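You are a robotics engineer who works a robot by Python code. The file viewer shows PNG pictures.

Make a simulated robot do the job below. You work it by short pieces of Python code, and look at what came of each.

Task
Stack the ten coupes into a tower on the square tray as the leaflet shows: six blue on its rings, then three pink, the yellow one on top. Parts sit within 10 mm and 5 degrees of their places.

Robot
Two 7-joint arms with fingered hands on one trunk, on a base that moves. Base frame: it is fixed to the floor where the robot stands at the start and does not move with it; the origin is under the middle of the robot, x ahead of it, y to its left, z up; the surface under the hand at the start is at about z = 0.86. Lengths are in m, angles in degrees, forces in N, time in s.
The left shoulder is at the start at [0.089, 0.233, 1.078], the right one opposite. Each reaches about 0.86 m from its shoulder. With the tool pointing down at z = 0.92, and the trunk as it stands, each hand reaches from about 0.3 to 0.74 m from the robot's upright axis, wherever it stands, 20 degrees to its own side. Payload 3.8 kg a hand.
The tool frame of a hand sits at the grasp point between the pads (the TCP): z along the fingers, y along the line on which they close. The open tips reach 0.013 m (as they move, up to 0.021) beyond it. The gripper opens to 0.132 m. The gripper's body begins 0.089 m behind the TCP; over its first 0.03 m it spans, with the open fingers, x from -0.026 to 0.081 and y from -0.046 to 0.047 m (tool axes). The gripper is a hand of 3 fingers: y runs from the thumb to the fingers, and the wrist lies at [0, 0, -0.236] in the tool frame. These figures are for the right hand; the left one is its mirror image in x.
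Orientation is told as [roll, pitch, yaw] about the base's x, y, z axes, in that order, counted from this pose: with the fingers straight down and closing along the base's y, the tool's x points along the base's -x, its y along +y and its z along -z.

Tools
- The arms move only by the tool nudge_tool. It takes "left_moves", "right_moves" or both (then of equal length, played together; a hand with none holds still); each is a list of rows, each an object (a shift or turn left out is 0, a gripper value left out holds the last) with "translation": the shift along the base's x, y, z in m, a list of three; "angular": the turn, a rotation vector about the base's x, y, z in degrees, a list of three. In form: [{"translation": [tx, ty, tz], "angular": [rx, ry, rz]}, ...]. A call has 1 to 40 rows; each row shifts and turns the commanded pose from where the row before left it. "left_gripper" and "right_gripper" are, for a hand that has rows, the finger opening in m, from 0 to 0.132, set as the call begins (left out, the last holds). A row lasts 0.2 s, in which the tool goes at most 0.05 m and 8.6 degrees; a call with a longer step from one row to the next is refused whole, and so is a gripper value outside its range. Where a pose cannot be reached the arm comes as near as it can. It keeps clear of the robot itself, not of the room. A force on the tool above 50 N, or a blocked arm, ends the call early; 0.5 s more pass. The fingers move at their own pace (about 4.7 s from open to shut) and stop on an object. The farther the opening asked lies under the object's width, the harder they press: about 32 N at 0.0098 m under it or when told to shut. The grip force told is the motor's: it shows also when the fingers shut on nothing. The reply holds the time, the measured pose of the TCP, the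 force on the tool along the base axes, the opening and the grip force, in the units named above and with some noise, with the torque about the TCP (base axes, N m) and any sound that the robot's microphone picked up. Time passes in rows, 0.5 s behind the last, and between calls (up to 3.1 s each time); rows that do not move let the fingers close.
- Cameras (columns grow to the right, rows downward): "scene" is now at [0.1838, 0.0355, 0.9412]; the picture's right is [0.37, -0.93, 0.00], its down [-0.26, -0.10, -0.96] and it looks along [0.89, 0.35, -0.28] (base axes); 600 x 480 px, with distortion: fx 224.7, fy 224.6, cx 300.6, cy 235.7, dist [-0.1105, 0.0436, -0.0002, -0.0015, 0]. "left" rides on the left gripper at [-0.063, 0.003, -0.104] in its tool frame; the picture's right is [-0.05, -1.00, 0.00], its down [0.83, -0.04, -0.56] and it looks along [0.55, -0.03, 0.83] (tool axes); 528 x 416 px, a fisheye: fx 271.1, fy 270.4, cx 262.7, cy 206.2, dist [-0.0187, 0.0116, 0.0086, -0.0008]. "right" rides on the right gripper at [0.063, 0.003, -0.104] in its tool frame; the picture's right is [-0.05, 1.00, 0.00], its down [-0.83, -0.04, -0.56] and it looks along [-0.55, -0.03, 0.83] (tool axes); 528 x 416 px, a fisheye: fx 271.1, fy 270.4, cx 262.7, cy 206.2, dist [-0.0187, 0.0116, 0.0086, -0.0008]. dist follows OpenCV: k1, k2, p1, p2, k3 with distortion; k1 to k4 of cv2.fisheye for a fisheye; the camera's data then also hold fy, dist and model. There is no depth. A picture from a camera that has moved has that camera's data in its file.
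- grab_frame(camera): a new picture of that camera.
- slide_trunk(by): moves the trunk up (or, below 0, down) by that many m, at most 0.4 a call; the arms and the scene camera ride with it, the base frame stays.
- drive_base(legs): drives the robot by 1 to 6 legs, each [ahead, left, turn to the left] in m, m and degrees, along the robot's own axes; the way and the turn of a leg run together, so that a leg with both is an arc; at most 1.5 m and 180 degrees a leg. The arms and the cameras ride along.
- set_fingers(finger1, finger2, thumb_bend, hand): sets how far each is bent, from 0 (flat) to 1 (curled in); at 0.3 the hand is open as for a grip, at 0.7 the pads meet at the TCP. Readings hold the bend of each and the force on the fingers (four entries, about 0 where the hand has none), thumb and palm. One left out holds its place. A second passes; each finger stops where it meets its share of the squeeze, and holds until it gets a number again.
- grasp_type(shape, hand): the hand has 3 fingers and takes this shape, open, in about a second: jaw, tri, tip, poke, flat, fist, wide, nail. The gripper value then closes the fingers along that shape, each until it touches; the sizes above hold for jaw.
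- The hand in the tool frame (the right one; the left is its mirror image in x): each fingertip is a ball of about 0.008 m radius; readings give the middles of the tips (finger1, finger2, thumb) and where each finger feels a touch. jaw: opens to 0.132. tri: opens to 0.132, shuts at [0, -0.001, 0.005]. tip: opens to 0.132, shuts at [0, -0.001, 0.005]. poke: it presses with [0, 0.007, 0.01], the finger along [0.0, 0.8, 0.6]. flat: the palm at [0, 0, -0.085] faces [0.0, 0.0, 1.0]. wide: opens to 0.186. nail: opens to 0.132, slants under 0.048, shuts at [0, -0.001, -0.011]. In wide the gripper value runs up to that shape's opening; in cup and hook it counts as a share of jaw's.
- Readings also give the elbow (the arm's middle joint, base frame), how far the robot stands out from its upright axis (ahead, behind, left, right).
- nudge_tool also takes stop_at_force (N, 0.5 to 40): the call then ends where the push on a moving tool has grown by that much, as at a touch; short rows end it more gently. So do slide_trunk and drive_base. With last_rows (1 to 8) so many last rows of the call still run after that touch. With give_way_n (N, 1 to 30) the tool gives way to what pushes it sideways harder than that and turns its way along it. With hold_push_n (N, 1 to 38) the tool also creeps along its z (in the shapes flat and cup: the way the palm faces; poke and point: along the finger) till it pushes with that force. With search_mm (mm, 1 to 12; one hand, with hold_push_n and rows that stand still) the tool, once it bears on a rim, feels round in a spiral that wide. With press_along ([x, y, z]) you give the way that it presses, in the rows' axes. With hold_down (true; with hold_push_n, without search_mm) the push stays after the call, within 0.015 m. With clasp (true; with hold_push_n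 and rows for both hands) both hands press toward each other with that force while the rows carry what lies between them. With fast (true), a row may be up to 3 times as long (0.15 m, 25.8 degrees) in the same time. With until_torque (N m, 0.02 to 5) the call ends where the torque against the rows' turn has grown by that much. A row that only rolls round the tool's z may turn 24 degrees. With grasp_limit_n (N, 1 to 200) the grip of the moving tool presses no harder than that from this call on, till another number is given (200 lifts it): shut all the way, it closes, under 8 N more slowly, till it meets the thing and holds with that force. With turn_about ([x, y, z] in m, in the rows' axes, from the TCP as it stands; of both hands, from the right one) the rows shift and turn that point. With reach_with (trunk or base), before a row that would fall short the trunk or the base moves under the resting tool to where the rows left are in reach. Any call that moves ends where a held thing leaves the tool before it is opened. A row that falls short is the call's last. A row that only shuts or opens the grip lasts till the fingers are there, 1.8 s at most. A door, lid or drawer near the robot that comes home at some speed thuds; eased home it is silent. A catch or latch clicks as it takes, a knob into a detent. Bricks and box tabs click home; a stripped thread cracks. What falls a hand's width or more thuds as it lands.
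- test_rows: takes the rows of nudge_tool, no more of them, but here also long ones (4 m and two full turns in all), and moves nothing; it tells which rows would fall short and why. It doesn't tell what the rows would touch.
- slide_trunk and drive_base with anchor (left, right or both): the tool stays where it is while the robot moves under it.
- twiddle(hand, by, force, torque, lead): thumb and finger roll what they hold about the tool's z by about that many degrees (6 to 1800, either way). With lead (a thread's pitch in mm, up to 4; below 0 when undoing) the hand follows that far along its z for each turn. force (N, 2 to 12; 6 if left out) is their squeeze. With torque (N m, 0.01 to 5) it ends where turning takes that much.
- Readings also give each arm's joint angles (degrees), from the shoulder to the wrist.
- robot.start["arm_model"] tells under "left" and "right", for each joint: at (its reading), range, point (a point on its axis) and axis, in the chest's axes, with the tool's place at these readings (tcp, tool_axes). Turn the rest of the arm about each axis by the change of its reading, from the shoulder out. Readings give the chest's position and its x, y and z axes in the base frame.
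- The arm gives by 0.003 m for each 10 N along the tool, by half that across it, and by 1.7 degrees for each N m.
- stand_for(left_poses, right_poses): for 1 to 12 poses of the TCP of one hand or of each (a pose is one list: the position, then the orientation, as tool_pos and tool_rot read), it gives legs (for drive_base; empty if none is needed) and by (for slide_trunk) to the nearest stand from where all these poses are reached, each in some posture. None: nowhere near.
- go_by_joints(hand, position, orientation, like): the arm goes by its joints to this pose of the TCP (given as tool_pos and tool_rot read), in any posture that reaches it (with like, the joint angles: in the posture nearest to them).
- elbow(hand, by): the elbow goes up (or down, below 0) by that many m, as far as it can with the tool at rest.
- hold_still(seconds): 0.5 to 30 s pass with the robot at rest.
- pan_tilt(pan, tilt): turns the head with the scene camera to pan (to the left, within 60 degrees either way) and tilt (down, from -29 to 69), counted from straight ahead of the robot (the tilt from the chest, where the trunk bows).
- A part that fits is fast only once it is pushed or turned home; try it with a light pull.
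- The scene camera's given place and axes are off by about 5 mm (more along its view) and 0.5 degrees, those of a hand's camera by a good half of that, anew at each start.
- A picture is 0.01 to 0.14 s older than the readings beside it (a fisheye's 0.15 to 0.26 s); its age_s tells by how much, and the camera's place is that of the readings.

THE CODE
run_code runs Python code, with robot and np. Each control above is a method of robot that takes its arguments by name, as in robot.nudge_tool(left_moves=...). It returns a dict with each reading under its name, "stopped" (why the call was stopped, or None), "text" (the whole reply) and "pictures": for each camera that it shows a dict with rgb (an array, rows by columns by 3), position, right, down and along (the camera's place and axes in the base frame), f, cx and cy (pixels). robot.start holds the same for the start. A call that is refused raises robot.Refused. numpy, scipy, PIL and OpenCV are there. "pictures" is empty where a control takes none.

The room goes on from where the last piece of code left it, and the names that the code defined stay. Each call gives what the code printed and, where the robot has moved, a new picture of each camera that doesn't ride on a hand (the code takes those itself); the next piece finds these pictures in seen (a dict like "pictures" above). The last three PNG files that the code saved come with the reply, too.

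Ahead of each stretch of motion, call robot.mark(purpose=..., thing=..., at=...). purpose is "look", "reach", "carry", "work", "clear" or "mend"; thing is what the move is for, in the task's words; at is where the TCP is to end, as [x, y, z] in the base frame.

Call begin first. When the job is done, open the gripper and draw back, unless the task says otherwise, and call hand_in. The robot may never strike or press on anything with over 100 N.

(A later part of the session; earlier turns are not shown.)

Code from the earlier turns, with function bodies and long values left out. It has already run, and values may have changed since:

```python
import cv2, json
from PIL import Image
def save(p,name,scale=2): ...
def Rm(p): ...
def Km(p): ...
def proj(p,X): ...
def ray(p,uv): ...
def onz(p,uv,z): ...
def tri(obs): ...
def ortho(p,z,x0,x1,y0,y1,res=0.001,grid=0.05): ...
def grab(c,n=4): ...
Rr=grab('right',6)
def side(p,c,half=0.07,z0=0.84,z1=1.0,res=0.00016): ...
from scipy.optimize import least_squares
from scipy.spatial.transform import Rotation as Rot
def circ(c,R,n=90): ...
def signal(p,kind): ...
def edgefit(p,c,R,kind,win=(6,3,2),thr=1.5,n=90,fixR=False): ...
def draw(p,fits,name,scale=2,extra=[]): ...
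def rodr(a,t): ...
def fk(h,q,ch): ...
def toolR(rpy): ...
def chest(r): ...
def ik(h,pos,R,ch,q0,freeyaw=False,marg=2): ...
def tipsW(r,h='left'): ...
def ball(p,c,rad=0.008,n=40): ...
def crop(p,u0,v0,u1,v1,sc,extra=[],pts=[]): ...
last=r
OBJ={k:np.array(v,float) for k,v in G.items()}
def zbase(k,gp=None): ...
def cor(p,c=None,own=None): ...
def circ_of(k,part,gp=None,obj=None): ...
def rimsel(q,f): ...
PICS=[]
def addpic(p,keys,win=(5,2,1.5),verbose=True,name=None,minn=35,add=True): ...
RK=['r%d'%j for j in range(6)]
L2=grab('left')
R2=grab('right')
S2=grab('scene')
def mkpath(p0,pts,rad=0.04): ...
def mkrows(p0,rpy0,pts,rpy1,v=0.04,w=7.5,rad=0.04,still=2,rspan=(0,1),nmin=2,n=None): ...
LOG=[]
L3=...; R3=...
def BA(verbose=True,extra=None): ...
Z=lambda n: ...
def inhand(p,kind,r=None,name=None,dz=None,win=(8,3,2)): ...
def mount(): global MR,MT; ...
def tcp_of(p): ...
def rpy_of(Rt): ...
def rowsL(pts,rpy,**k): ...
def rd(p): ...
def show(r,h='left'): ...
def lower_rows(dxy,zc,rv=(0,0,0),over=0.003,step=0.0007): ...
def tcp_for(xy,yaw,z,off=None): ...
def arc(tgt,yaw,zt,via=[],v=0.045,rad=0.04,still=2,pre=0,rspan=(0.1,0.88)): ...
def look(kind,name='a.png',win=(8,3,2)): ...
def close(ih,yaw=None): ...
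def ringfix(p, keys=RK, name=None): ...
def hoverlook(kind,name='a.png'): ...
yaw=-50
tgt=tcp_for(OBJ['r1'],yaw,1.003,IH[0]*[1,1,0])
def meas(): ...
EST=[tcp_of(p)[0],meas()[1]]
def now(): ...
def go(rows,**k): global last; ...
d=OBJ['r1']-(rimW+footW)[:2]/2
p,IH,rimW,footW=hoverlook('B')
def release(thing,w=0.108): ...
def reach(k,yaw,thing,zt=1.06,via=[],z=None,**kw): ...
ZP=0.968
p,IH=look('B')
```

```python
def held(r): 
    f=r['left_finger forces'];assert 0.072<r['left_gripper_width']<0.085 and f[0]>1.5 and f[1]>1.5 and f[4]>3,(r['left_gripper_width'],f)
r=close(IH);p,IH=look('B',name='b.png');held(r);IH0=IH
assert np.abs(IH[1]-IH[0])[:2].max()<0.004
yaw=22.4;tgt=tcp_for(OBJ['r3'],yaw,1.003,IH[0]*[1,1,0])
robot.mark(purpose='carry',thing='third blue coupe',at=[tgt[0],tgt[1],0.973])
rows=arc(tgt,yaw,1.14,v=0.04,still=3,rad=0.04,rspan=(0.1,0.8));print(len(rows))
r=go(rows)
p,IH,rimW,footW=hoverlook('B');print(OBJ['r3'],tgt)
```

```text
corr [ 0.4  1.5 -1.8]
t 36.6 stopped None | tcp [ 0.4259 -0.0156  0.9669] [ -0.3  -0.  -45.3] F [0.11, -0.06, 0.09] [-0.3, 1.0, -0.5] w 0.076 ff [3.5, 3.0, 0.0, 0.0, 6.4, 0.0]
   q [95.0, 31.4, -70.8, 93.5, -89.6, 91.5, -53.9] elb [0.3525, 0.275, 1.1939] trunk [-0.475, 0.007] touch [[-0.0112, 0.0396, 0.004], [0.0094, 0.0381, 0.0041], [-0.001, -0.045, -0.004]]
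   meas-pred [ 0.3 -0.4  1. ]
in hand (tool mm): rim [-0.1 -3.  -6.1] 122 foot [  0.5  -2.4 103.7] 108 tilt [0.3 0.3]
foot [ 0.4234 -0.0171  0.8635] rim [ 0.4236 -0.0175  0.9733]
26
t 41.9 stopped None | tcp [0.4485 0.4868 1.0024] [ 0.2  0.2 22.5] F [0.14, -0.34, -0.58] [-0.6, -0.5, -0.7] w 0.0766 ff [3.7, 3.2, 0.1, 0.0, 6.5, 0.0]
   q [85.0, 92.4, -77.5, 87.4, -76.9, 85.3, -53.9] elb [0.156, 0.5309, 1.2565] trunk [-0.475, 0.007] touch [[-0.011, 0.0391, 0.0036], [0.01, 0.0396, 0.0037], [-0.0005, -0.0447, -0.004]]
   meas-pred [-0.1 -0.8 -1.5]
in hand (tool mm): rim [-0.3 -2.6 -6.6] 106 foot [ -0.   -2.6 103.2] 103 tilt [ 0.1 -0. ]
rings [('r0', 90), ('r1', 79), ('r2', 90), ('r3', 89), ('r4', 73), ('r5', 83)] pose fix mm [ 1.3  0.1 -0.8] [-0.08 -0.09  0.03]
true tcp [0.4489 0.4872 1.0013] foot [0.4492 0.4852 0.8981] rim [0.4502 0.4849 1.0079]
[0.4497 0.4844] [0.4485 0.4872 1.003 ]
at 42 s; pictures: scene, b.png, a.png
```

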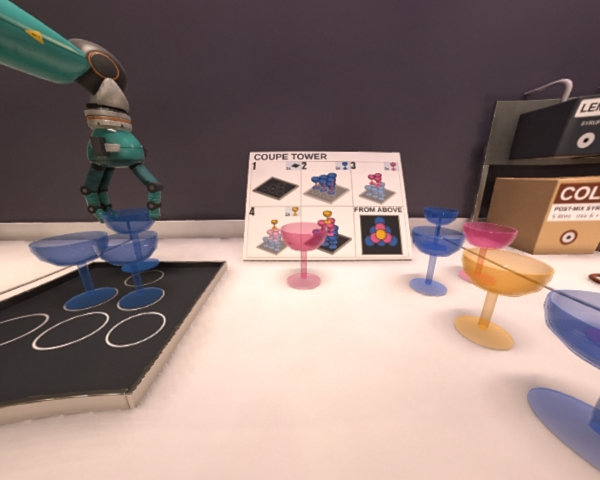

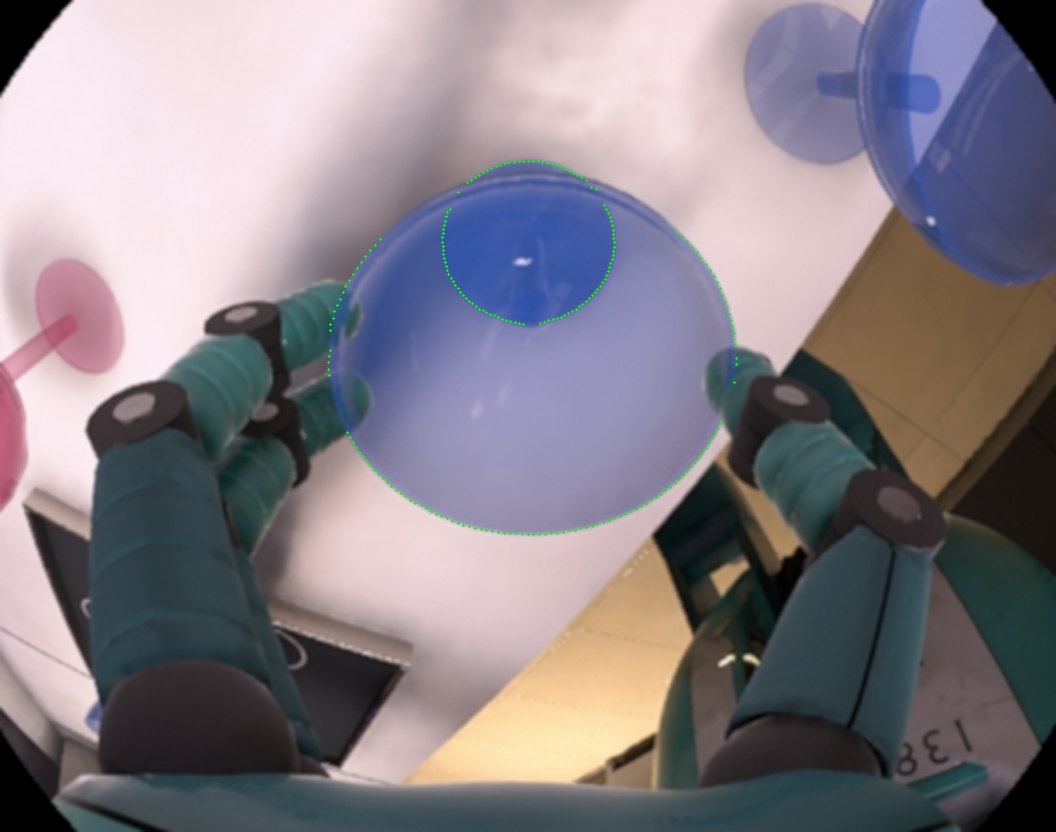

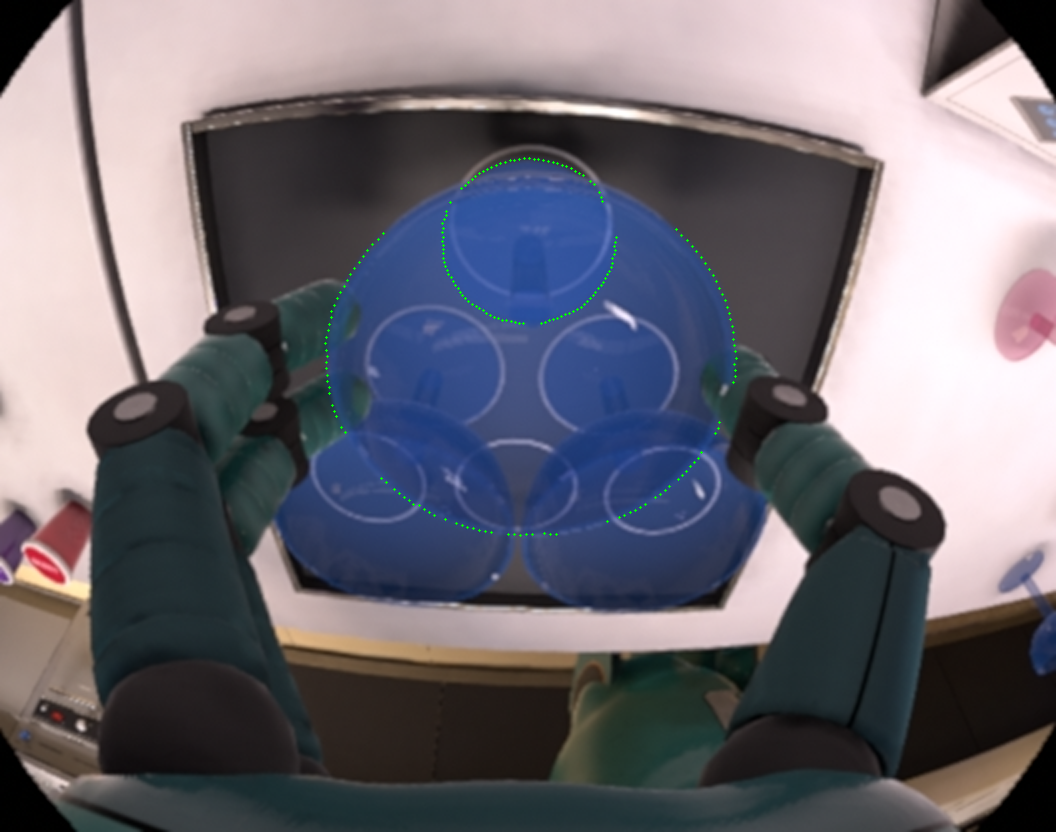

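```python
ZRIM=0.9794
def setdown(xy,rimW,footW,zrim=None,over=0.003):
    zrim=zrim or ZRIM
    d=np.array(xy)-(rimW+footW)[:2]/2;zc=now()[0][2]-(rimW[2]-zrim);print('d',(d*1e3).round(1),'zc',round(zc,4));assert np.linalg.norm(d)<0.008
    r=go(lower_rows(d,zc,over=over),stop_at_force=1.5)
    return bool(r['stopped']) and abs(now()[0][2]-zc)<0.003
ok=setdown(OBJ['r3']+[0.0004,0.0002],rimW,footW)
p,IH,rimW,footW=hoverlook('B','b.png');print(OBJ['r3'])
assert ok and np.linalg.norm(rimW[:2]-OBJ['r3'])<0.003
release('third blue coupe')
reach('B4',-15,'fourth blue coupe')
p,IH=look('B')
```

```text
d [ 0.4 -0.4] zc 0.9739
t 45.1 stopped stopped in row 13 (left hand): the force on the tool changed by as much as was asked; the commanded pose now lies on the row's line, as far along as the tool got | tcp [0.4491 0.4871 0.9732] [ 0.2  0.2 22.5] F None [-1.1, 0.7, 0.7] w 0.0764 ff [3.7, 3.2, 0.0, 0.0, 6.6, 0.0]
   q [82.0, 91.5, -78.2, 87.8, -77.8, 81.5, -53.6] elb [0.1559, 0.5287, 1.2512] trunk [-0.474, 0.007] touch [[-0.011, 0.0394, 0.0037], [0.0098, 0.0394, 0.0036], [-0.0008, -0.0445, -0.0032]]
   meas-pred [0.2 0.7 2.3]
in hand (tool mm): rim [-0.3 -2.5 -6.9] 82 foot [ -0.8  -3.3 103. ] 59 tilt [-0.2 -0.4]
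rings [('r0', 88), ('r1', 90), ('r2', 88), ('r3', 86), ('r4', 80), ('r5', 81)] pose fix mm [ 1.3 -0.2 -0.5] [-0.04 -0.08 -0.11]
true tcp [0.4499 0.4868 0.9726] foot [0.4511 0.4843 0.8696] rim [0.4512 0.4845 0.9794]
[0.4497 0.4844]
t 47.2 stopped None | tcp [0.4491 0.4872 0.9732] [ 0.2  0.2 22.5] F [0.05, 0.0, 0.16] [-0.6, -0.1, 0.0] w 0.1075 ff [0.1, 0.1, 0.0, 0.1, 0.1, 0.0]
   q [82.0, 91.5, -78.2, 87.8, -77.8, 81.5, -53.6] elb [0.1578, 0.5278, 1.2467] trunk [-0.474, 0.007] touch None
   meas-pred [ 0.1  0.1 -0.1]
t 51.9 stopped None | tcp [ 0.4037 -0.1528  0.9676] [  0.1   0.  -14.7] F [0.07, 0.01, 0.13] [-0.3, 0.6, 0.2] w 0.1075 ff [0.1, 0.1, 0.0, 0.0, 0.0, 0.0]
   q [107.3, 9.8, -78.8, 71.8, -82.8, 85.4, -21.4] elb [0.3388, 0.1424, 1.2271] trunk [-0.474, 0.007] touch None
   meas-pred [-1.   0.1 -1. ]
tgt [ 0.4041 -0.1528  0.968 ] [ 0.4033 -0.1557]
in hand (tool mm): rim [-1.4 -2.7 -6.4] 116 foot [ -1.1  -2.9 103.4] 102 tilt [ 0.1 -0.1]
foot [ 0.4034 -0.1557  0.8643] rim [ 0.4036 -0.1558  0.9741]
at 52 s; pictures: scene, b.png, a.png
```

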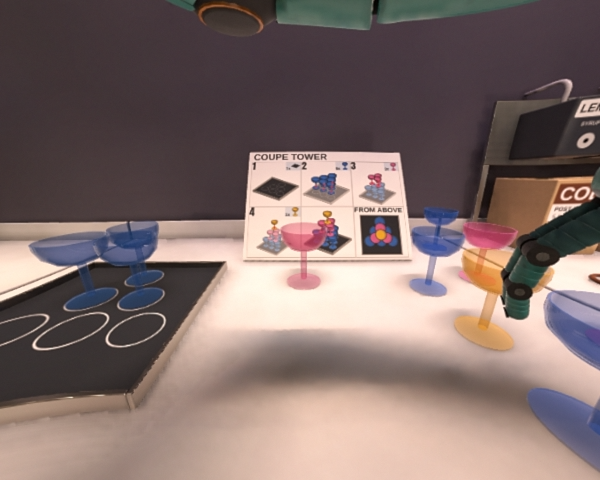

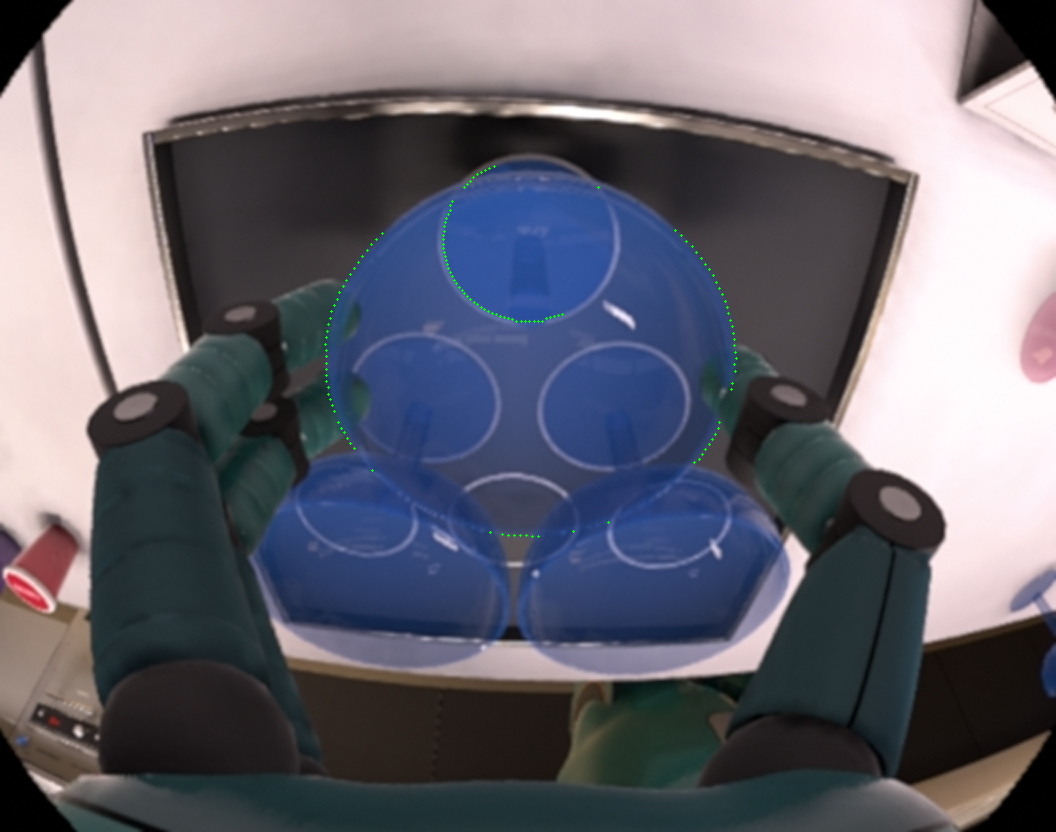

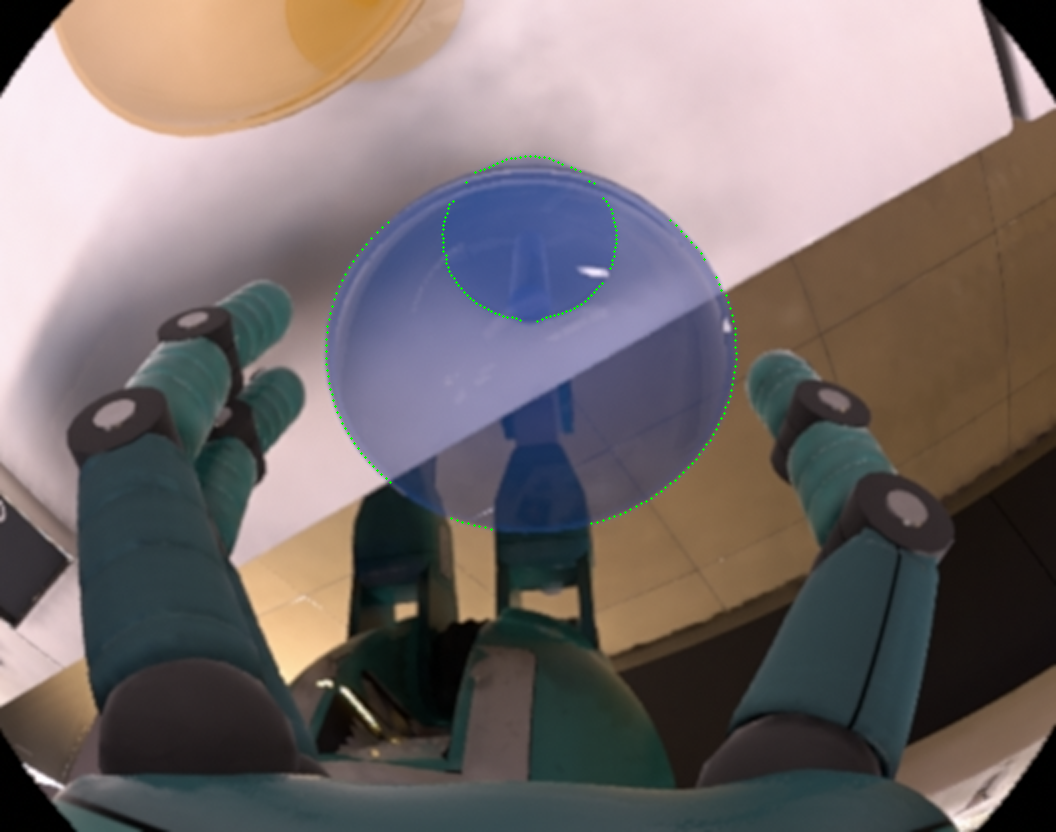

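```python
r=close(IH);p,IH=look('B',name='b.png');held(r);IH0=IH
assert np.abs(IH[1]-IH[0])[:2].max()<0.004
yaw=22.4;tgt=tcp_for(OBJ['r2'],yaw,1.003,IH[0]*[1,1,0])
robot.mark(purpose='carry',thing='fourth blue coupe',at=[tgt[0],tgt[1],0.973])
rows=arc(tgt,yaw,1.13,v=0.04,still=3,rad=0.04,rspan=(0.1,0.8));print(len(rows))
r=go(rows)
p,IH,rimW,footW=hoverlook('B');print(OBJ['r2'],tgt)
```

```text
corr [ 1.4 -0.   0.9]
t 53.6 stopped None | tcp [ 0.4044 -0.1524  0.9682] [  0.1  -0.  -14.7] F [0.31, 0.16, 0.24] [-0.7, -0.6, 0.9] w 0.0768 ff [3.3, 3.3, 0.1, 0.1, 6.4, 0.0]
   q [107.4, 9.9, -78.8, 71.7, -82.7, 85.5, -21.6] elb [0.3389, 0.1418, 1.2267] trunk [-0.474, 0.007] touch [[-0.0106, 0.0381, 0.0051], [0.0104, 0.039, 0.0049], [0.0004, -0.0461, -0.0041]]
   meas-pred [-1.6  1.2 -0.8]
in hand (tool mm): rim [-0.4 -3.4 -5.7] 99 foot [ -0.1  -3.6 104.1] 103 tilt [ 0.1 -0.1]
foot [ 0.4038 -0.1547  0.8638] rim [ 0.404  -0.1548  0.9736]
28
t 59.3 stopped None | tcp [0.305  0.4273 1.0032] [-0.1 -0.1 22.3] F [-0.09, -0.26, -0.8] [-0.7, -0.2, -0.2] w 0.0767 ff [3.4, 3.2, 0.1, 0.1, 6.5, 0.0]
   q [77.3, 114.9, -71.3, 125.6, -74.3, 77.7, -38.8] elb [0.0347, 0.5419, 1.2939] trunk [-0.474, 0.007] touch [[-0.0107, 0.0382, 0.0045], [0.0103, 0.0395, 0.0049], [0.0, -0.0464, -0.0043]]
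   meas-pred [-0.  -0.7  0.5]
in hand (tool mm): rim [-0.6 -3.4 -5.6] 110 foot [ -0.4  -3.5 104.2] 78 tilt [ 0.1 -0. ]
rings [('r0', 90), ('r1', 69), ('r2', 87), ('r4', 63), ('r5', 82)] pose fix mm [ 1.7  0.7 -0. ] [-0.14 -0.1  -0.11]
true tcp [0.3058 0.4272 1.0039] foot [0.3073 0.4241 0.8997] rim [0.3076 0.4243 1.0095]
[0.3067 0.4246] [0.305  0.4276 1.003 ]
at 59 s; pictures: scene, b.png, a.png
```

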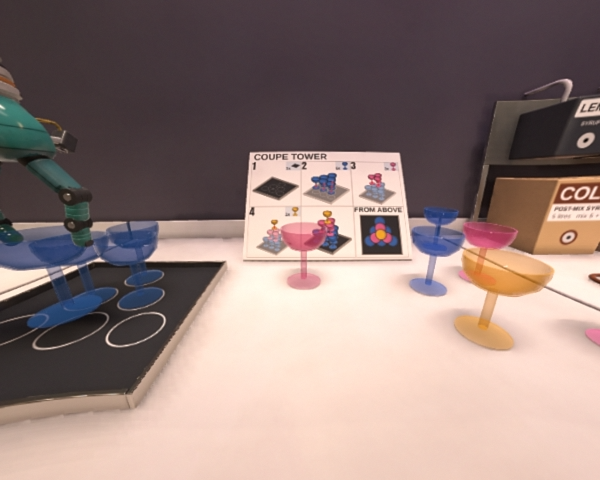

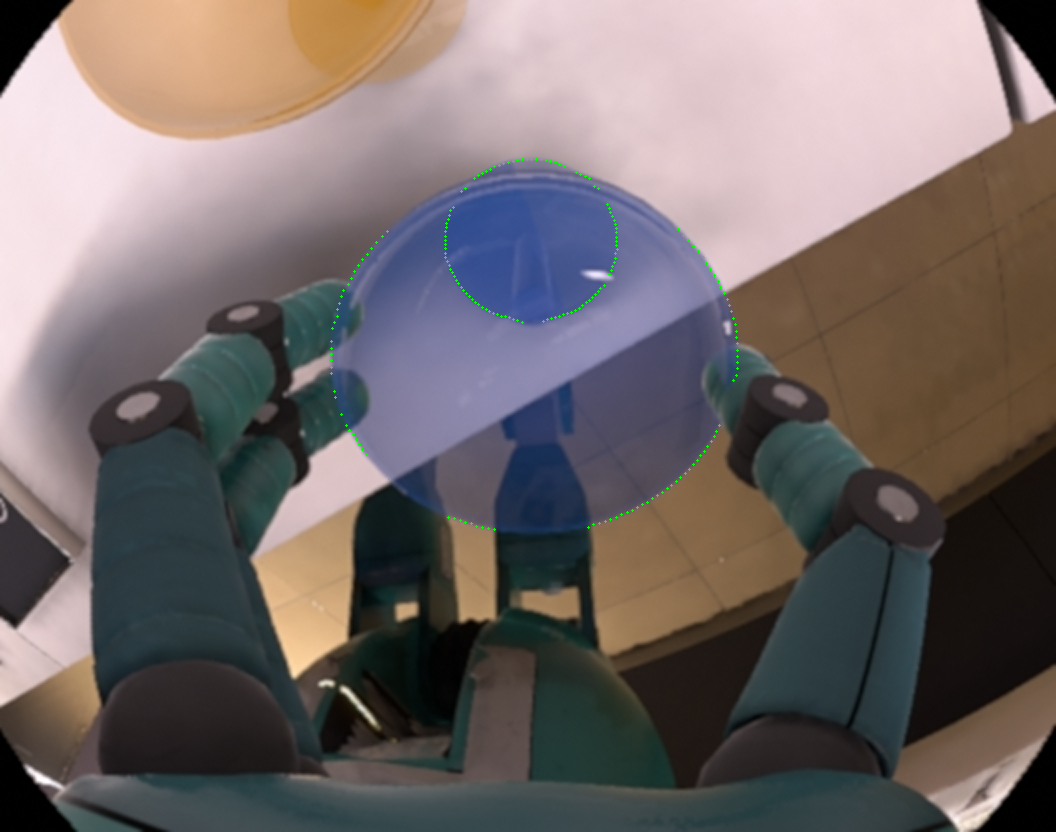

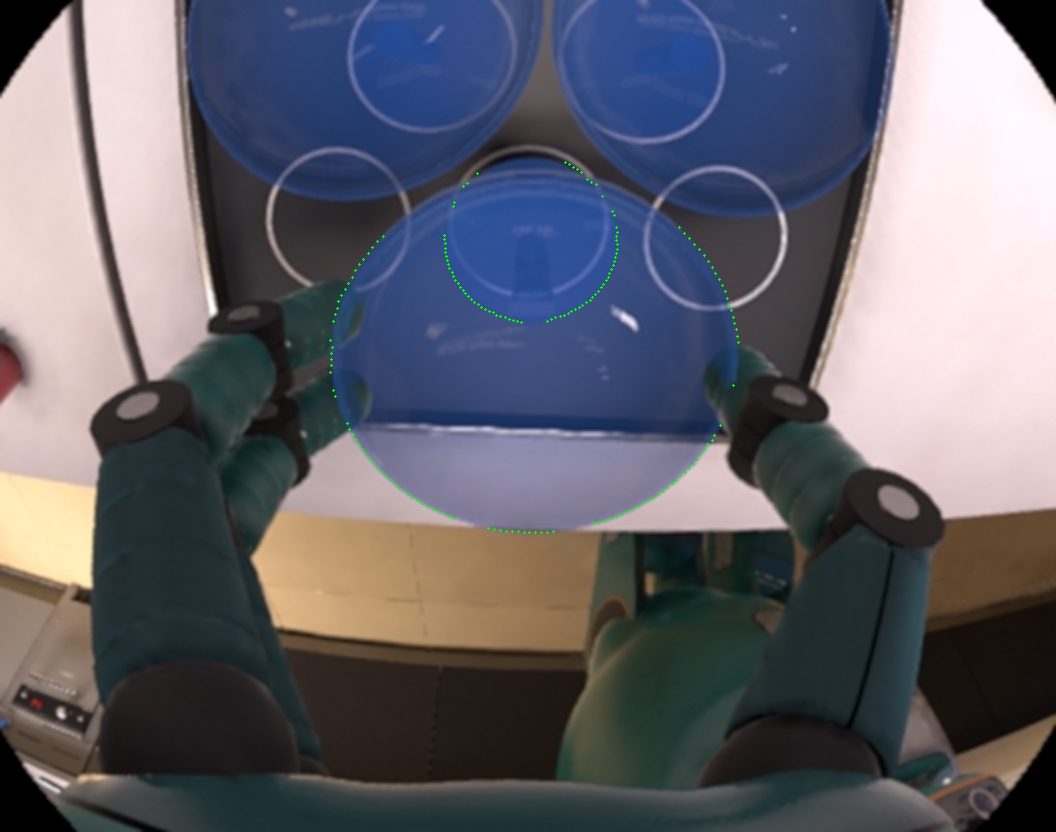

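```python
ok=setdown(OBJ['r2']+[-0.0004,-0.0002],rimW,footW)
p,IH,rimW,footW=hoverlook('B','a.png');print(OBJ['r2'])
assert ok and np.linalg.norm(rimW[:2]-OBJ['r2'])<0.003
release('fourth blue coupe')
print(last['text'])
S5=grab('scene');R5=grab('right')
# table edge, leaflet, box
qL3=cor(L3);qR=cor(Rr);qR2=cor(R2,own=PICS[3]['own']);qS=cor(S2);qR3=cor(R3)
E=np.r_[onz(qL3,[(385,12),(225,295)],0.862),onz(qR,[(125,143),(300,45)],0.862)];print(E)
dd=E[2]-E[1];NV=np.array([-dd[1],dd[0]]);NV/=np.linalg.norm(NV);TV=np.array([-NV[1],NV[0]]);print(NV,np.degrees(np.arctan2(NV[1],NV[0])),E[:,:2]@NV)
for nm,a,b in(('leafTR',(400,151.5),(324,356.5)),('leafTL',(249.5,151),(487,296)),('leafBR',(412,259),(297,246)),('boxtop',(560,177),(145,355))):
    print(nm,tri([(qS,a),(qR2,b)]))
lg=onz(qR3,[(297,97),(310,80)],0);print('legs',lg,lg[:,:2]@NV,lg[:,:2]@TV)
w=onz(qS,[(200,236),(440,236),(470,238),(533,252)],0.862);print(w,w[:,:2]@NV,w[:,:2]@TV)
```

```text
d [-1.2  0.2] zc 0.973
t 61.9 stopped stopped in row 10 (left hand): the force on the tool changed by as much as was asked; the commanded pose now lies on the row's line, as far along as the tool got | tcp [0.3049 0.4263 0.9735] [-0.1 -0.1 22.3] F None [-0.2, 0.8, 0.8] w 0.0767 ff [3.4, 3.2, 0.0, 0.0, 6.4, 0.0]
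   q [73.9, 113.7, -73.5, 126.3, -77.8, 72.9, -37.9] elb [0.0391, 0.5419, 1.2904] trunk [-0.474, 0.007] touch [[-0.01, 0.0381, 0.0037], [0.0104, 0.0388, 0.0053], [0.0, -0.0458, -0.0047]]
   meas-pred [ 1.1 -1.2  3.3]
in hand (tool mm): rim [-0.8 -3.3 -6. ] 114 foot [ -1.2  -3.  103.9] 61 tilt [-0.2  0.2]
rings [('r0', 90), ('r1', 63), ('r2', 85), ('r4', 59), ('r5', 77)] pose fix mm [ 0.9  2.  -0.7] [-0.15 -0.15 -0.  ]
true tcp [0.3053 0.4277 0.9731] foot [0.3075 0.4256 0.8692] rim [0.3073 0.4249 0.979 ]
[0.3067 0.4246]
t 63.8 stopped None | tcp [0.3049 0.4264 0.9734] [-0.1 -0.1 22.3] F [-0.15, 0.0, 0.31] [-0.6, 0.6, -0.3] w 0.1073 ff [0.0, 0.0, 0.0, 0.0, 0.0, 0.0]
   q [73.9, 113.7, -73.5, 126.3, -77.8, 72.8, -37.9] elb [0.0391, 0.5419, 1.2904] trunk [-0.474, 0.007] touch None
   meas-pred [ 0.   0.1 -0.1]
t: 63.8
left_tool_pos: [0.305, 0.4272, 0.9732]
left_tool_rot: [-0.1, -0.1, 22.3]
left_force: [-0.6, 0.6, -0.3]
left_mean force: [-0.15, 0.0, 0.31]
left_wrist_torque: [0.0, 0.01, 0.01]
left_gripper_width: 0.1073
left_grasp_force: 0.0
left_shape: jaw
left_bend: [0.37, 0.38, 0.38]
left_finger forces: [0.0, 0.0, 0.0, 0.0, 0.0, 0.0]
left_fingertips: [[-0.0123, 0.0617, 0.005], [0.0114, 0.0613, 0.006], [-0.0004, -0.0629, 0.004]]
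left_joint angles: [73.9, 113.7, -73.5, 126.3, -77.8, 72.8, -37.9]
left_elbow: [0.0391, 0.5419, 1.2904]
right_tool_pos: [0.2572, -0.4696, 1.173]
right_tool_rot: [0.0, -0.5, -29.8]
right_force: [0.4, 0.4, -0.2]
right_mean force: [-0.18, -0.04, -0.11]
right_wrist_torque: [-0.01, 0.04, 0.02]
right_gripper_width: 0.1318
right_grasp_force: 0.1
right_shape: jaw
right_bend: [0.3, 0.3, 0.3]
right_finger forces: [0.0, 0.0, 0.0, 0.0, 0.1, 0.0]
right_fingertips: [[0.0115, 0.0738, 0.0045], [-0.0118, 0.0746, 0.0048], [0.0001, -0.0753, 0.0039]]
right_joint angles: [105.0, 122.4, -69.1, 114.4, 117.3, -109.8, -39.6]
right_elbow: [-0.0115, -0.5407, 1.2935]
left joints allow a turn about the tool's z of: [130.0, -210.0]
trunk travel left (down, up): [-0.474, 0.007]
robot x, y, heading: [0.0027, -0.002, 0.1]
stands out: [0.388, 0.28, 0.62, 0.613]
chest position: [-0.0106, 0.0013, 1.1771]
chest axes: [[0.9876, 0.0, -0.1573], [0.0, 1.0, 0.0], [0.1573, 0.0, 0.9876]]
head pan, tilt: [21.5, 16.4]
[[ 0.296  -0.0629  0.862 ]
 [ 0.1108  0.3456  0.862 ]
 [ 0.4239 -0.3596  0.862 ]
 [ 0.2901 -0.0498  0.862 ]]
[0.914  0.4058] 23.94022314862061 [0.245  0.2415 0.2415 0.245 ]
leafTR (array([0.9033, 0.0061, 1.1248]), [np.float64(0.0007413942407210803), np.float64(0.0007413942407210643)])
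leafTL (array([0.7569, 0.4054, 1.1256]), [np.float64(0.001590713213449733), np.float64(0.001590713213449702)])
leafBR (array([ 0.7776, -0.0433,  0.857 ]), [np.float64(0.004465803356263912), np.float64(0.004465803356263894)])
boxtop (array([ 1.088 , -0.5007,  1.0572]), [np.float64(0.03208629646604866), np.float64(0.03208629646604865)])
legs [[ 0.4959 -0.434   0.    ]
 [ 0.4551 -0.3384  0.    ]] [0.2771 0.2786] [-0.5979 -0.494 ]
[[ 0.7275  0.6013  0.862 ]
 [ 1.0075 -0.1553  0.862 ]
 [ 1.0181 -0.2494  0.862 ]
 [ 0.9273 -0.3756  0.862 ]] [0.9089 0.8578 0.8293 0.6952] [ 0.2543 -0.5508 -0.6411 -0.7196]
at 64 s; pictures: scene, a.png
```

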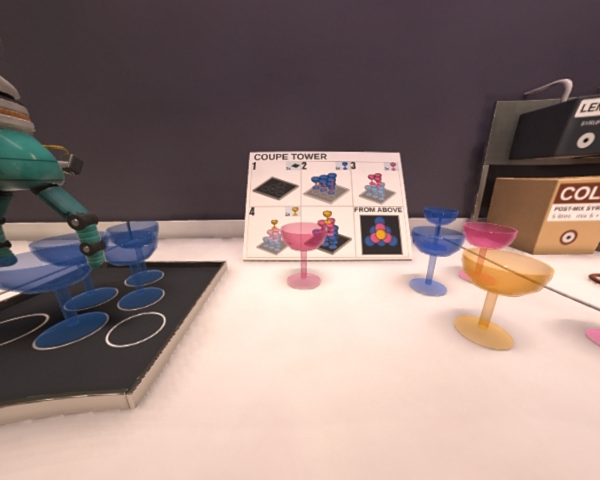

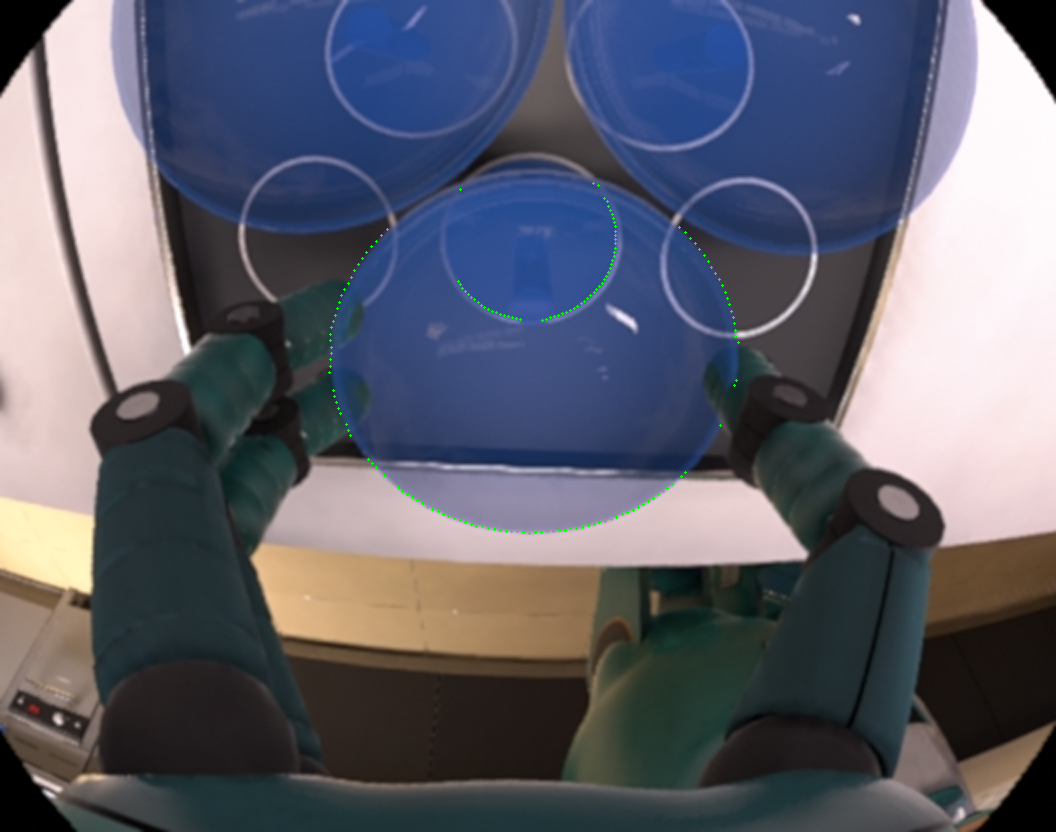

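```python
def NT(xy): return np.array([np.dot(xy[:2],NV),np.dot(xy[:2],TV)])
def XY(n,t): return n*NV+t*TV
for n_,t_ in((0.7,-0.2),(0.75,-0.2),(0.8,-0.2),(0.84,-0.2),(0.9,-0.2),(0.77,-0.474),(0.8,-0.474),(0.84,-0.474),(0.74,-0.474),(0.72,-0.4)):
    r=robot.stand_for(left_poses=[[*XY(n_,t_),0.968,0,0,0]]);lg=r.get('legs');print(n_,t_,r['text'].replace('\n',' '),NT(lg[0]) if lg else None)
PL={'pA':(OBJ['r0']+OBJ['r1']+OBJ['r2'])/3,'pB':(OBJ['r1']+OBJ['r3']+OBJ['r4'])/3,'pC':(OBJ['r2']+OBJ['r4']+OBJ['r5'])/3};PL['top']=(PL['pA']+PL['pB']+PL['pC'])/3
poses=[[*OBJ['B6'],0.968,0,-18,0],[*OBJ['r5'],1.0,0,0,-37],[*OBJ['B5'],0.968,0,0,0]]
print(robot.stand_for(left_poses=poses)['text'])
def orthoNT(p,z,n0,n1,t0,t1,res=0.001):
    ns=np.arange(n1,n0,-res);ts=np.arange(t1,t0,-res);TT,NN=np.meshgrid(ts,ns);X=NN.ravel()[:,None]*NV+TT.ravel()[:,None]*TV
    uv=proj(p,np.c_[X,np.full(len(X),z)]).astype(np.float32);im=cv2.remap(p['rgb'],uv[:,0].reshape(NN.shape),uv[:,1].reshape(NN.shape),cv2.INTER_CUBIC)
    for n_ in np.arange(n0,n1,0.05):
        r=int(round((n1-n_)/res));cv2.putText(im,'%.2f'%n_,(2,r+4),0,0.4,(0,255,0),1)
        for t_ in np.arange(t0,t1,0.05): cv2.circle(im,(int(round((t1-t_)/res)),r),1,(0,255,0),-1)
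    for t_ in np.arange(t0,t1,0.05): cv2.putText(im,'%.2f'%t_,(int(round((t1-t_)/res))-16,12),0,0.4,(0,255,0),1)
    return im
Image.fromarray(orthoNT(qR2,0.862,0.2,1.1,-0.9,0.3)).save('a.png')
Image.fromarray(crop(S5,380,130,520,300,6)).save('b.png')
```

```text
0.7 -0.2 legs: [[0.225, -0.075, 0.0]] by: 0.0 [ 0.1752 -0.1598]
0.75 -0.2 legs: [[0.15, 0.0, 0.0], [0.0, 0.0, -30.0]] by: 0.0 [ 0.1371 -0.0609]
0.8 -0.2 legs: [[0.15, -0.15, 0.0], [0.0, 0.0, -30.0]] by: -0.1 [ 0.0762 -0.198 ]
0.84 -0.2 legs: [[0.15, -0.15, 0.0], [0.0, 0.0, -60.0]] by: 0.0 [ 0.0762 -0.198 ]
0.9 -0.2 legs: [[0.15, -0.15, 0.0], [0.0, 0.0, -60.0]] by: 0.0 [ 0.0762 -0.198 ]
0.77 -0.474 legs: [[0.15, -0.15, 0.0], [0.0, 0.0, -60.0]] by: 0.0 [ 0.0762 -0.198 ]
0.8 -0.474 legs: [[0.15, -0.15, 0.0], [0.0, 0.0, -60.0]] by: 0.0 [ 0.0762 -0.198 ]
0.84 -0.474 legs: [[0.15, -0.15, 0.0], [0.0, 0.0, -60.0]] by: 0.0 [ 0.0762 -0.198 ]
0.74 -0.474 legs: [[0.15, -0.15, 0.0], [0.0, 0.0, -60.0]] by: 0.0 [ 0.0762 -0.198 ]
0.72 -0.4 legs: [[0.15, -0.225, 0.0], [0.0, 0.0, -30.0]] by: -0.1 [ 0.0458 -0.2665]
legs: [[0.15, -0.15, 0.0], [0.0, 0.0, -30.0]]
by: -0.1
at 64 s; pictures: scene, a.png, b.png
```

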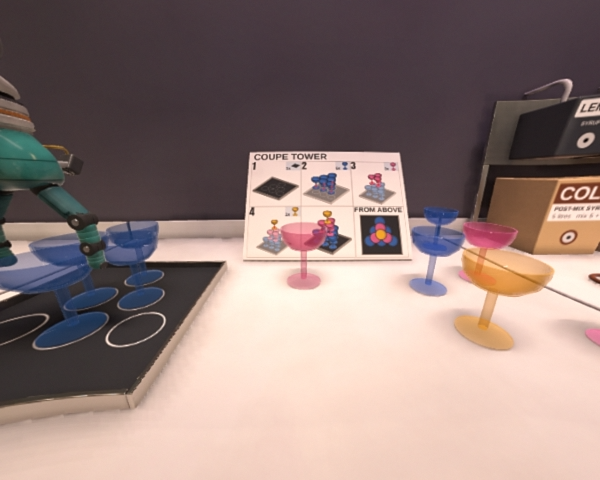

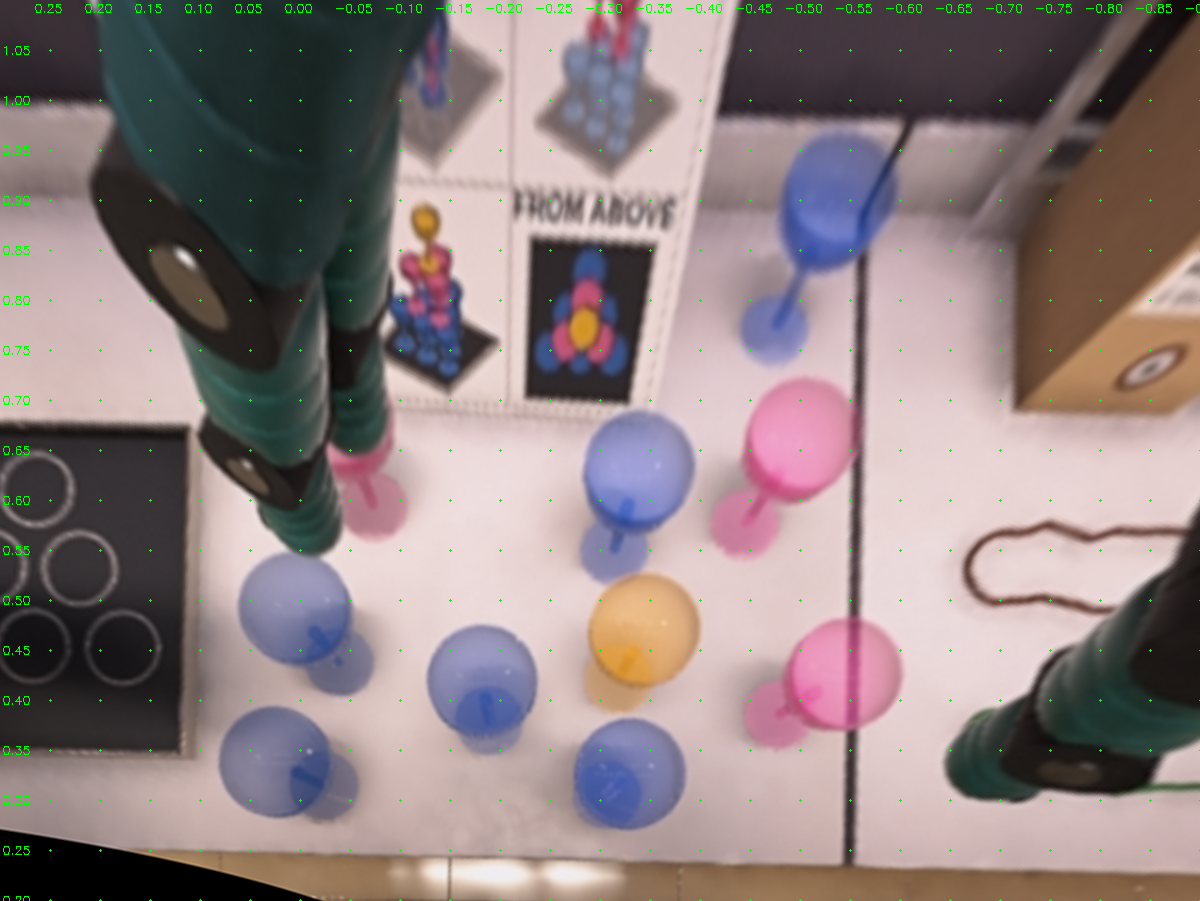

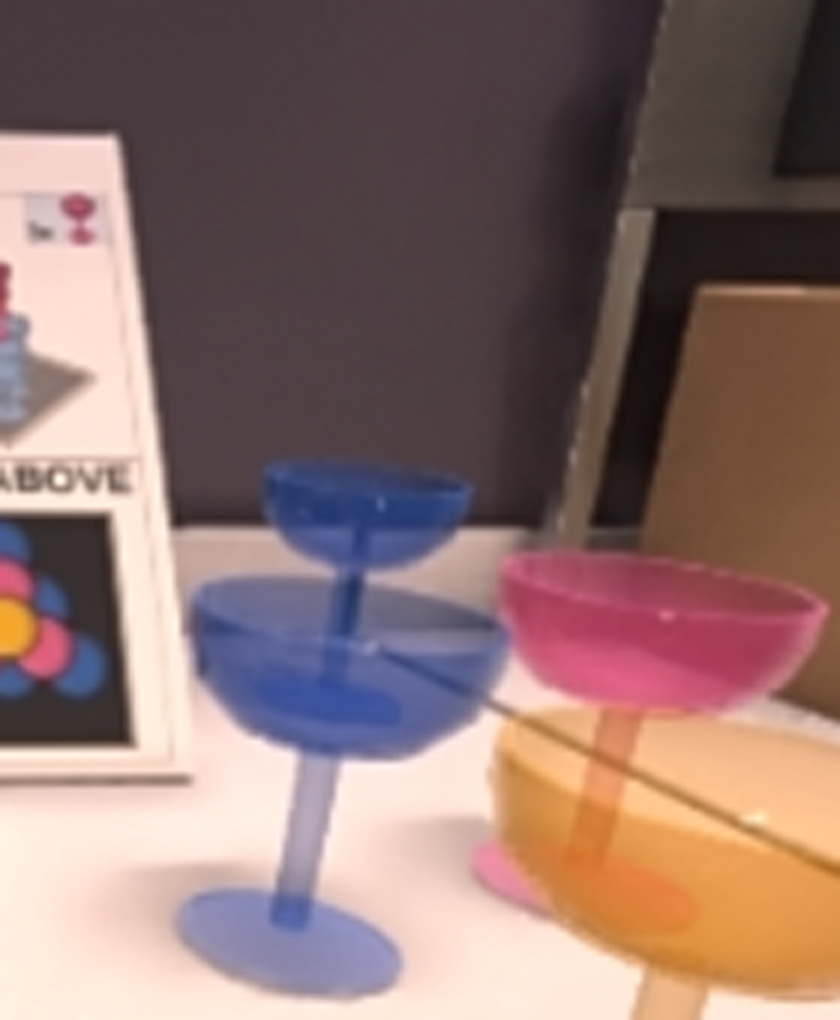

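```python
Lc=grab('left')
ims=[ortho(cor(a),0.845,-0.3,0.3,-0.3,0.3,0.0015) for a in (L2,L3,Lc)]
Image.fromarray(np.hstack(ims)).save('a.png')
print('knees',tri([(cor(L2),(299,145)),(cor(L3),(328,140))]),tri([(cor(L2),(352,145)),(cor(L3),(380,93))]))
cp_l=np.array([-0.0106,0.001,1.1771]);cR_l=np.array(last['chest axes']).T
def chest_at(b):
    Rz=Rot.from_euler('z',b[2],degrees=True).as_matrix();return Rz@cp_l+[b[0],b[1],0],Rz@cR_l
qn=np.array([85,70,-70,100,-80,88,-50.])
def rep(b,items):
    ch=chest_at(b);print('stand',np.round(b,3),'shoulder',NT(fk('left',qn,ch)[2][1]))
    for nm,xy,z,yw in items:
        q,e=ik('left',np.r_[xy,z],toolR([0,0,yw]),ch,qn);print('  ',nm,z,q.round(),round(e,1),fk('left',q,ch)[2][3].round(2))
SB=[*XY(0.04,-0.27),-3];SC=[*XY(0.025,-0.45),-32]
rep(SC,[('B6',OBJ['B6'],0.968,-30),('B6',OBJ['B6'],1.06,-30),('B6',OBJ['B6'],1.13,-30)])
rep(SB,[(k,OBJ[k],z,-20) for k in('B5','P1','P2','P3','Y') for z in(0.968,1.12)]+[('r5',OBJ['r5'],0.973,-37),('r5',OBJ['r5'],1.13,-37),('r0',OBJ['r0'],0.973,82),('pB',PL['pB'],1.13,22),('pC',PL['pC'],1.13,0),('pA',PL['pA'],1.13,82),('top',PL['top'],1.196,30),('top',PL['top'],1.235,30)])
```

```text
knees (array([0.0667, 0.0834, 0.5177]), [np.float64(0.0038297572430036992), np.float64(0.003829757243003776)]) (array([ 0.0719, -0.1019,  0.4862]), [np.float64(0.004167835387399139), np.float64(0.0041678353873990754)])
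stand [  0.205  -0.401 -32.   ] shoulder [ 0.2404 -0.3431]
   B6 0.968 [ 73.  93. -72.  69. -76.  83. -95.] 0.0 [ 0.61 -0.02  1.23]
   B6 1.06 [ 83.  93. -69.  65. -79.  96. -96.] 0.0 [ 0.61 -0.03  1.26]
   B6 1.13 [ 93.  91. -68.  57. -83. 107. -99.] 0.0 [ 0.62 -0.05  1.28]
stand [ 0.146 -0.231 -3.   ] shoulder [ 0.1766 -0.072 ]
   B5 0.968 [ 89.  61. -72. 100. -86.  88. -49.] 0.0 [0.46 0.18 1.21]
   B5 1.12 [103.  62. -66.  93. -75. 103. -51.] 0.0 [0.46 0.17 1.28]
   P1 0.968 [ 99.  31. -75.  97. -87.  88. -20.] 0.0 [0.51 0.02 1.21]
   P1 1.12 [114.  34. -69.  90. -71.  98. -24.] 0.0 [0.5  0.01 1.3 ]
   P2 0.968 [ 96.  37. -75.  69. -87.  89. -55.] 0.0 [0.51 0.05 1.21]
   P2 1.12 [110.  37. -71.  60. -80. 103. -59.] 0.0 [0.5  0.03 1.28]
   P3 0.968 [ 77.  96. -72. 107. -80.  80. -79.] 0.0 [0.31 0.3  1.25]
   P3 1.12 [ 91.  96. -63.  99. -72. 103. -80.] 0.0 [0.31 0.29 1.28]
   Y 0.968 [ 90.  59. -71. 124. -86.  88. -23.] 0.0 [0.47 0.18 1.21]
   Y 1.12 [107.  63. -64. 116. -66.  99. -27.] 0.0 [0.45 0.17 1.3 ]
   r5 0.973 [  96.  139. -114.   81.  -71.   76. -168.] 0.0 [0.07 0.29 1.27]
   r5 1.13 [  94.  138.  -86.   71.  -76.  103. -169.] 0.0 [0.08 0.29 1.29]
   r0 0.973 [ 77. 141. -95. 118. -72.  66. -16.] 0.0 [0.07 0.28 1.32]
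   pB 1.13 [ 87. 124. -78.  72. -72. 101. -95.] 0.0 [0.16 0.31 1.3 ]
   pC 1.13 [  92.  137.  -83.   79.  -73.  102. -123.] 0.0 [0.09 0.29 1.3 ]
   pA 1.13 [ 86. 139. -76.  97. -67.  98. -25.] 0.0 [0.08 0.28 1.31]
   top 1.196 [ 88. 130. -67.  75. -74. 113. -86.] 0.0 [0.12 0.3  1.31]
   top 1.235 [ 65. 131. -50.  67. -67. 113. -91.] 0.0 [0.14 0.28 1.34]
at 64 s; pictures: a.png
```

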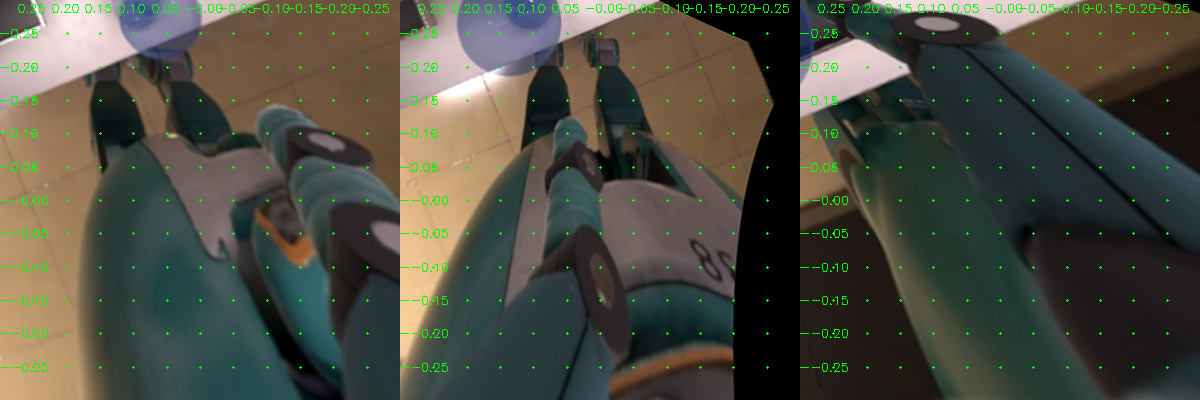

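```python
def leg_to(b):
    x,y,h=last['robot x, y, heading'];d=Rot.from_euler('z',-h,degrees=True).apply([b[0]-x,b[1]-y,0])[:2];th=np.radians(b[2]-h)
    V=np.eye(2) if abs(th)<1e-4 else np.array([[np.sin(th),-(1-np.cos(th))],[1-np.cos(th),np.sin(th)]])/th
    a=np.linalg.solve(V,d);return [float(a[0]),float(a[1]),float(b[2]-h)]
def drive(b):
    global last
    lg=leg_to(b);print('leg',lg);r=robot.drive_base(legs=[lg]);last=r;LOG.append({a:b for a,b in r.items() if a!='pictures'});EST[0],EST[1]=meas();show(r);print('base',r['robot x, y, heading'],'wanted',b)
    print([l for l in r['text'].split('\n') if not l.startswith(('left_','right_','t:','trunk','robot x','stands','chest','head','left joints','right joints'))]);return r
T,e=now();robot.mark(purpose='clear',thing='fourth blue coupe',at=[T[0],T[1],1.07])
r=go(rowsL([[T[0],T[1],1.07]],[0,0,10],v=0.04,still=0,rspan=(0.45,1)))
robot.mark(purpose='reach',thing='far blue coupe',at=tcp_for(OBJ['B6'],-30,ZP).tolist())
r=drive(SC)
L10=grab('left');save(L10,'a.png')
```

```text
t 65.2 stopped None | tcp [0.3045 0.4264 1.0695] [-0.3 -0.1  9.9] F None [0.1, -0.5, 0.1] w 0.1073 ff [0.1, 0.1, 0.0, 0.1, 0.0, 0.1]
   q [81.0, 116.3, -63.3, 122.2, -67.4, 88.3, -52.8] elb [0.0255, 0.5395, 1.302] trunk [-0.474, 0.007] touch None
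   meas-pred [-1.1  0.2 -1.3]
leg [0.3086504708416698, -0.3323896424728582, -32.1]
t 72.4 stopped stopped in leg 1: the robot was blocked (the scanner: something stands in the base's way); the commanded pose is now the measured one | tcp [0.6084 0.0062 1.0688] [ -0.2  -0.  -12.5] F None [-0.1, 0.3, -0.4] w 0.1073 ff [0.1, 0.1, 0.0, 0.0, 0.1, 0.1]
   q [80.9, 116.2, -63.3, 122.2, -67.5, 88.3, -52.6] elb [0.3942, 0.2204, 1.3026] trunk [-0.474, 0.007] touch None
base [0.1675, -0.2698, -22.4] wanted [np.float64(0.20545172552565003), np.float64(-0.40114160651636843), -32]
['stops so far: 1', "stopped in leg 1: the robot was blocked (the scanner: something stands in the base's way); the commanded pose is now the measured one"]
at 72 s; pictures: scene, a.png
```

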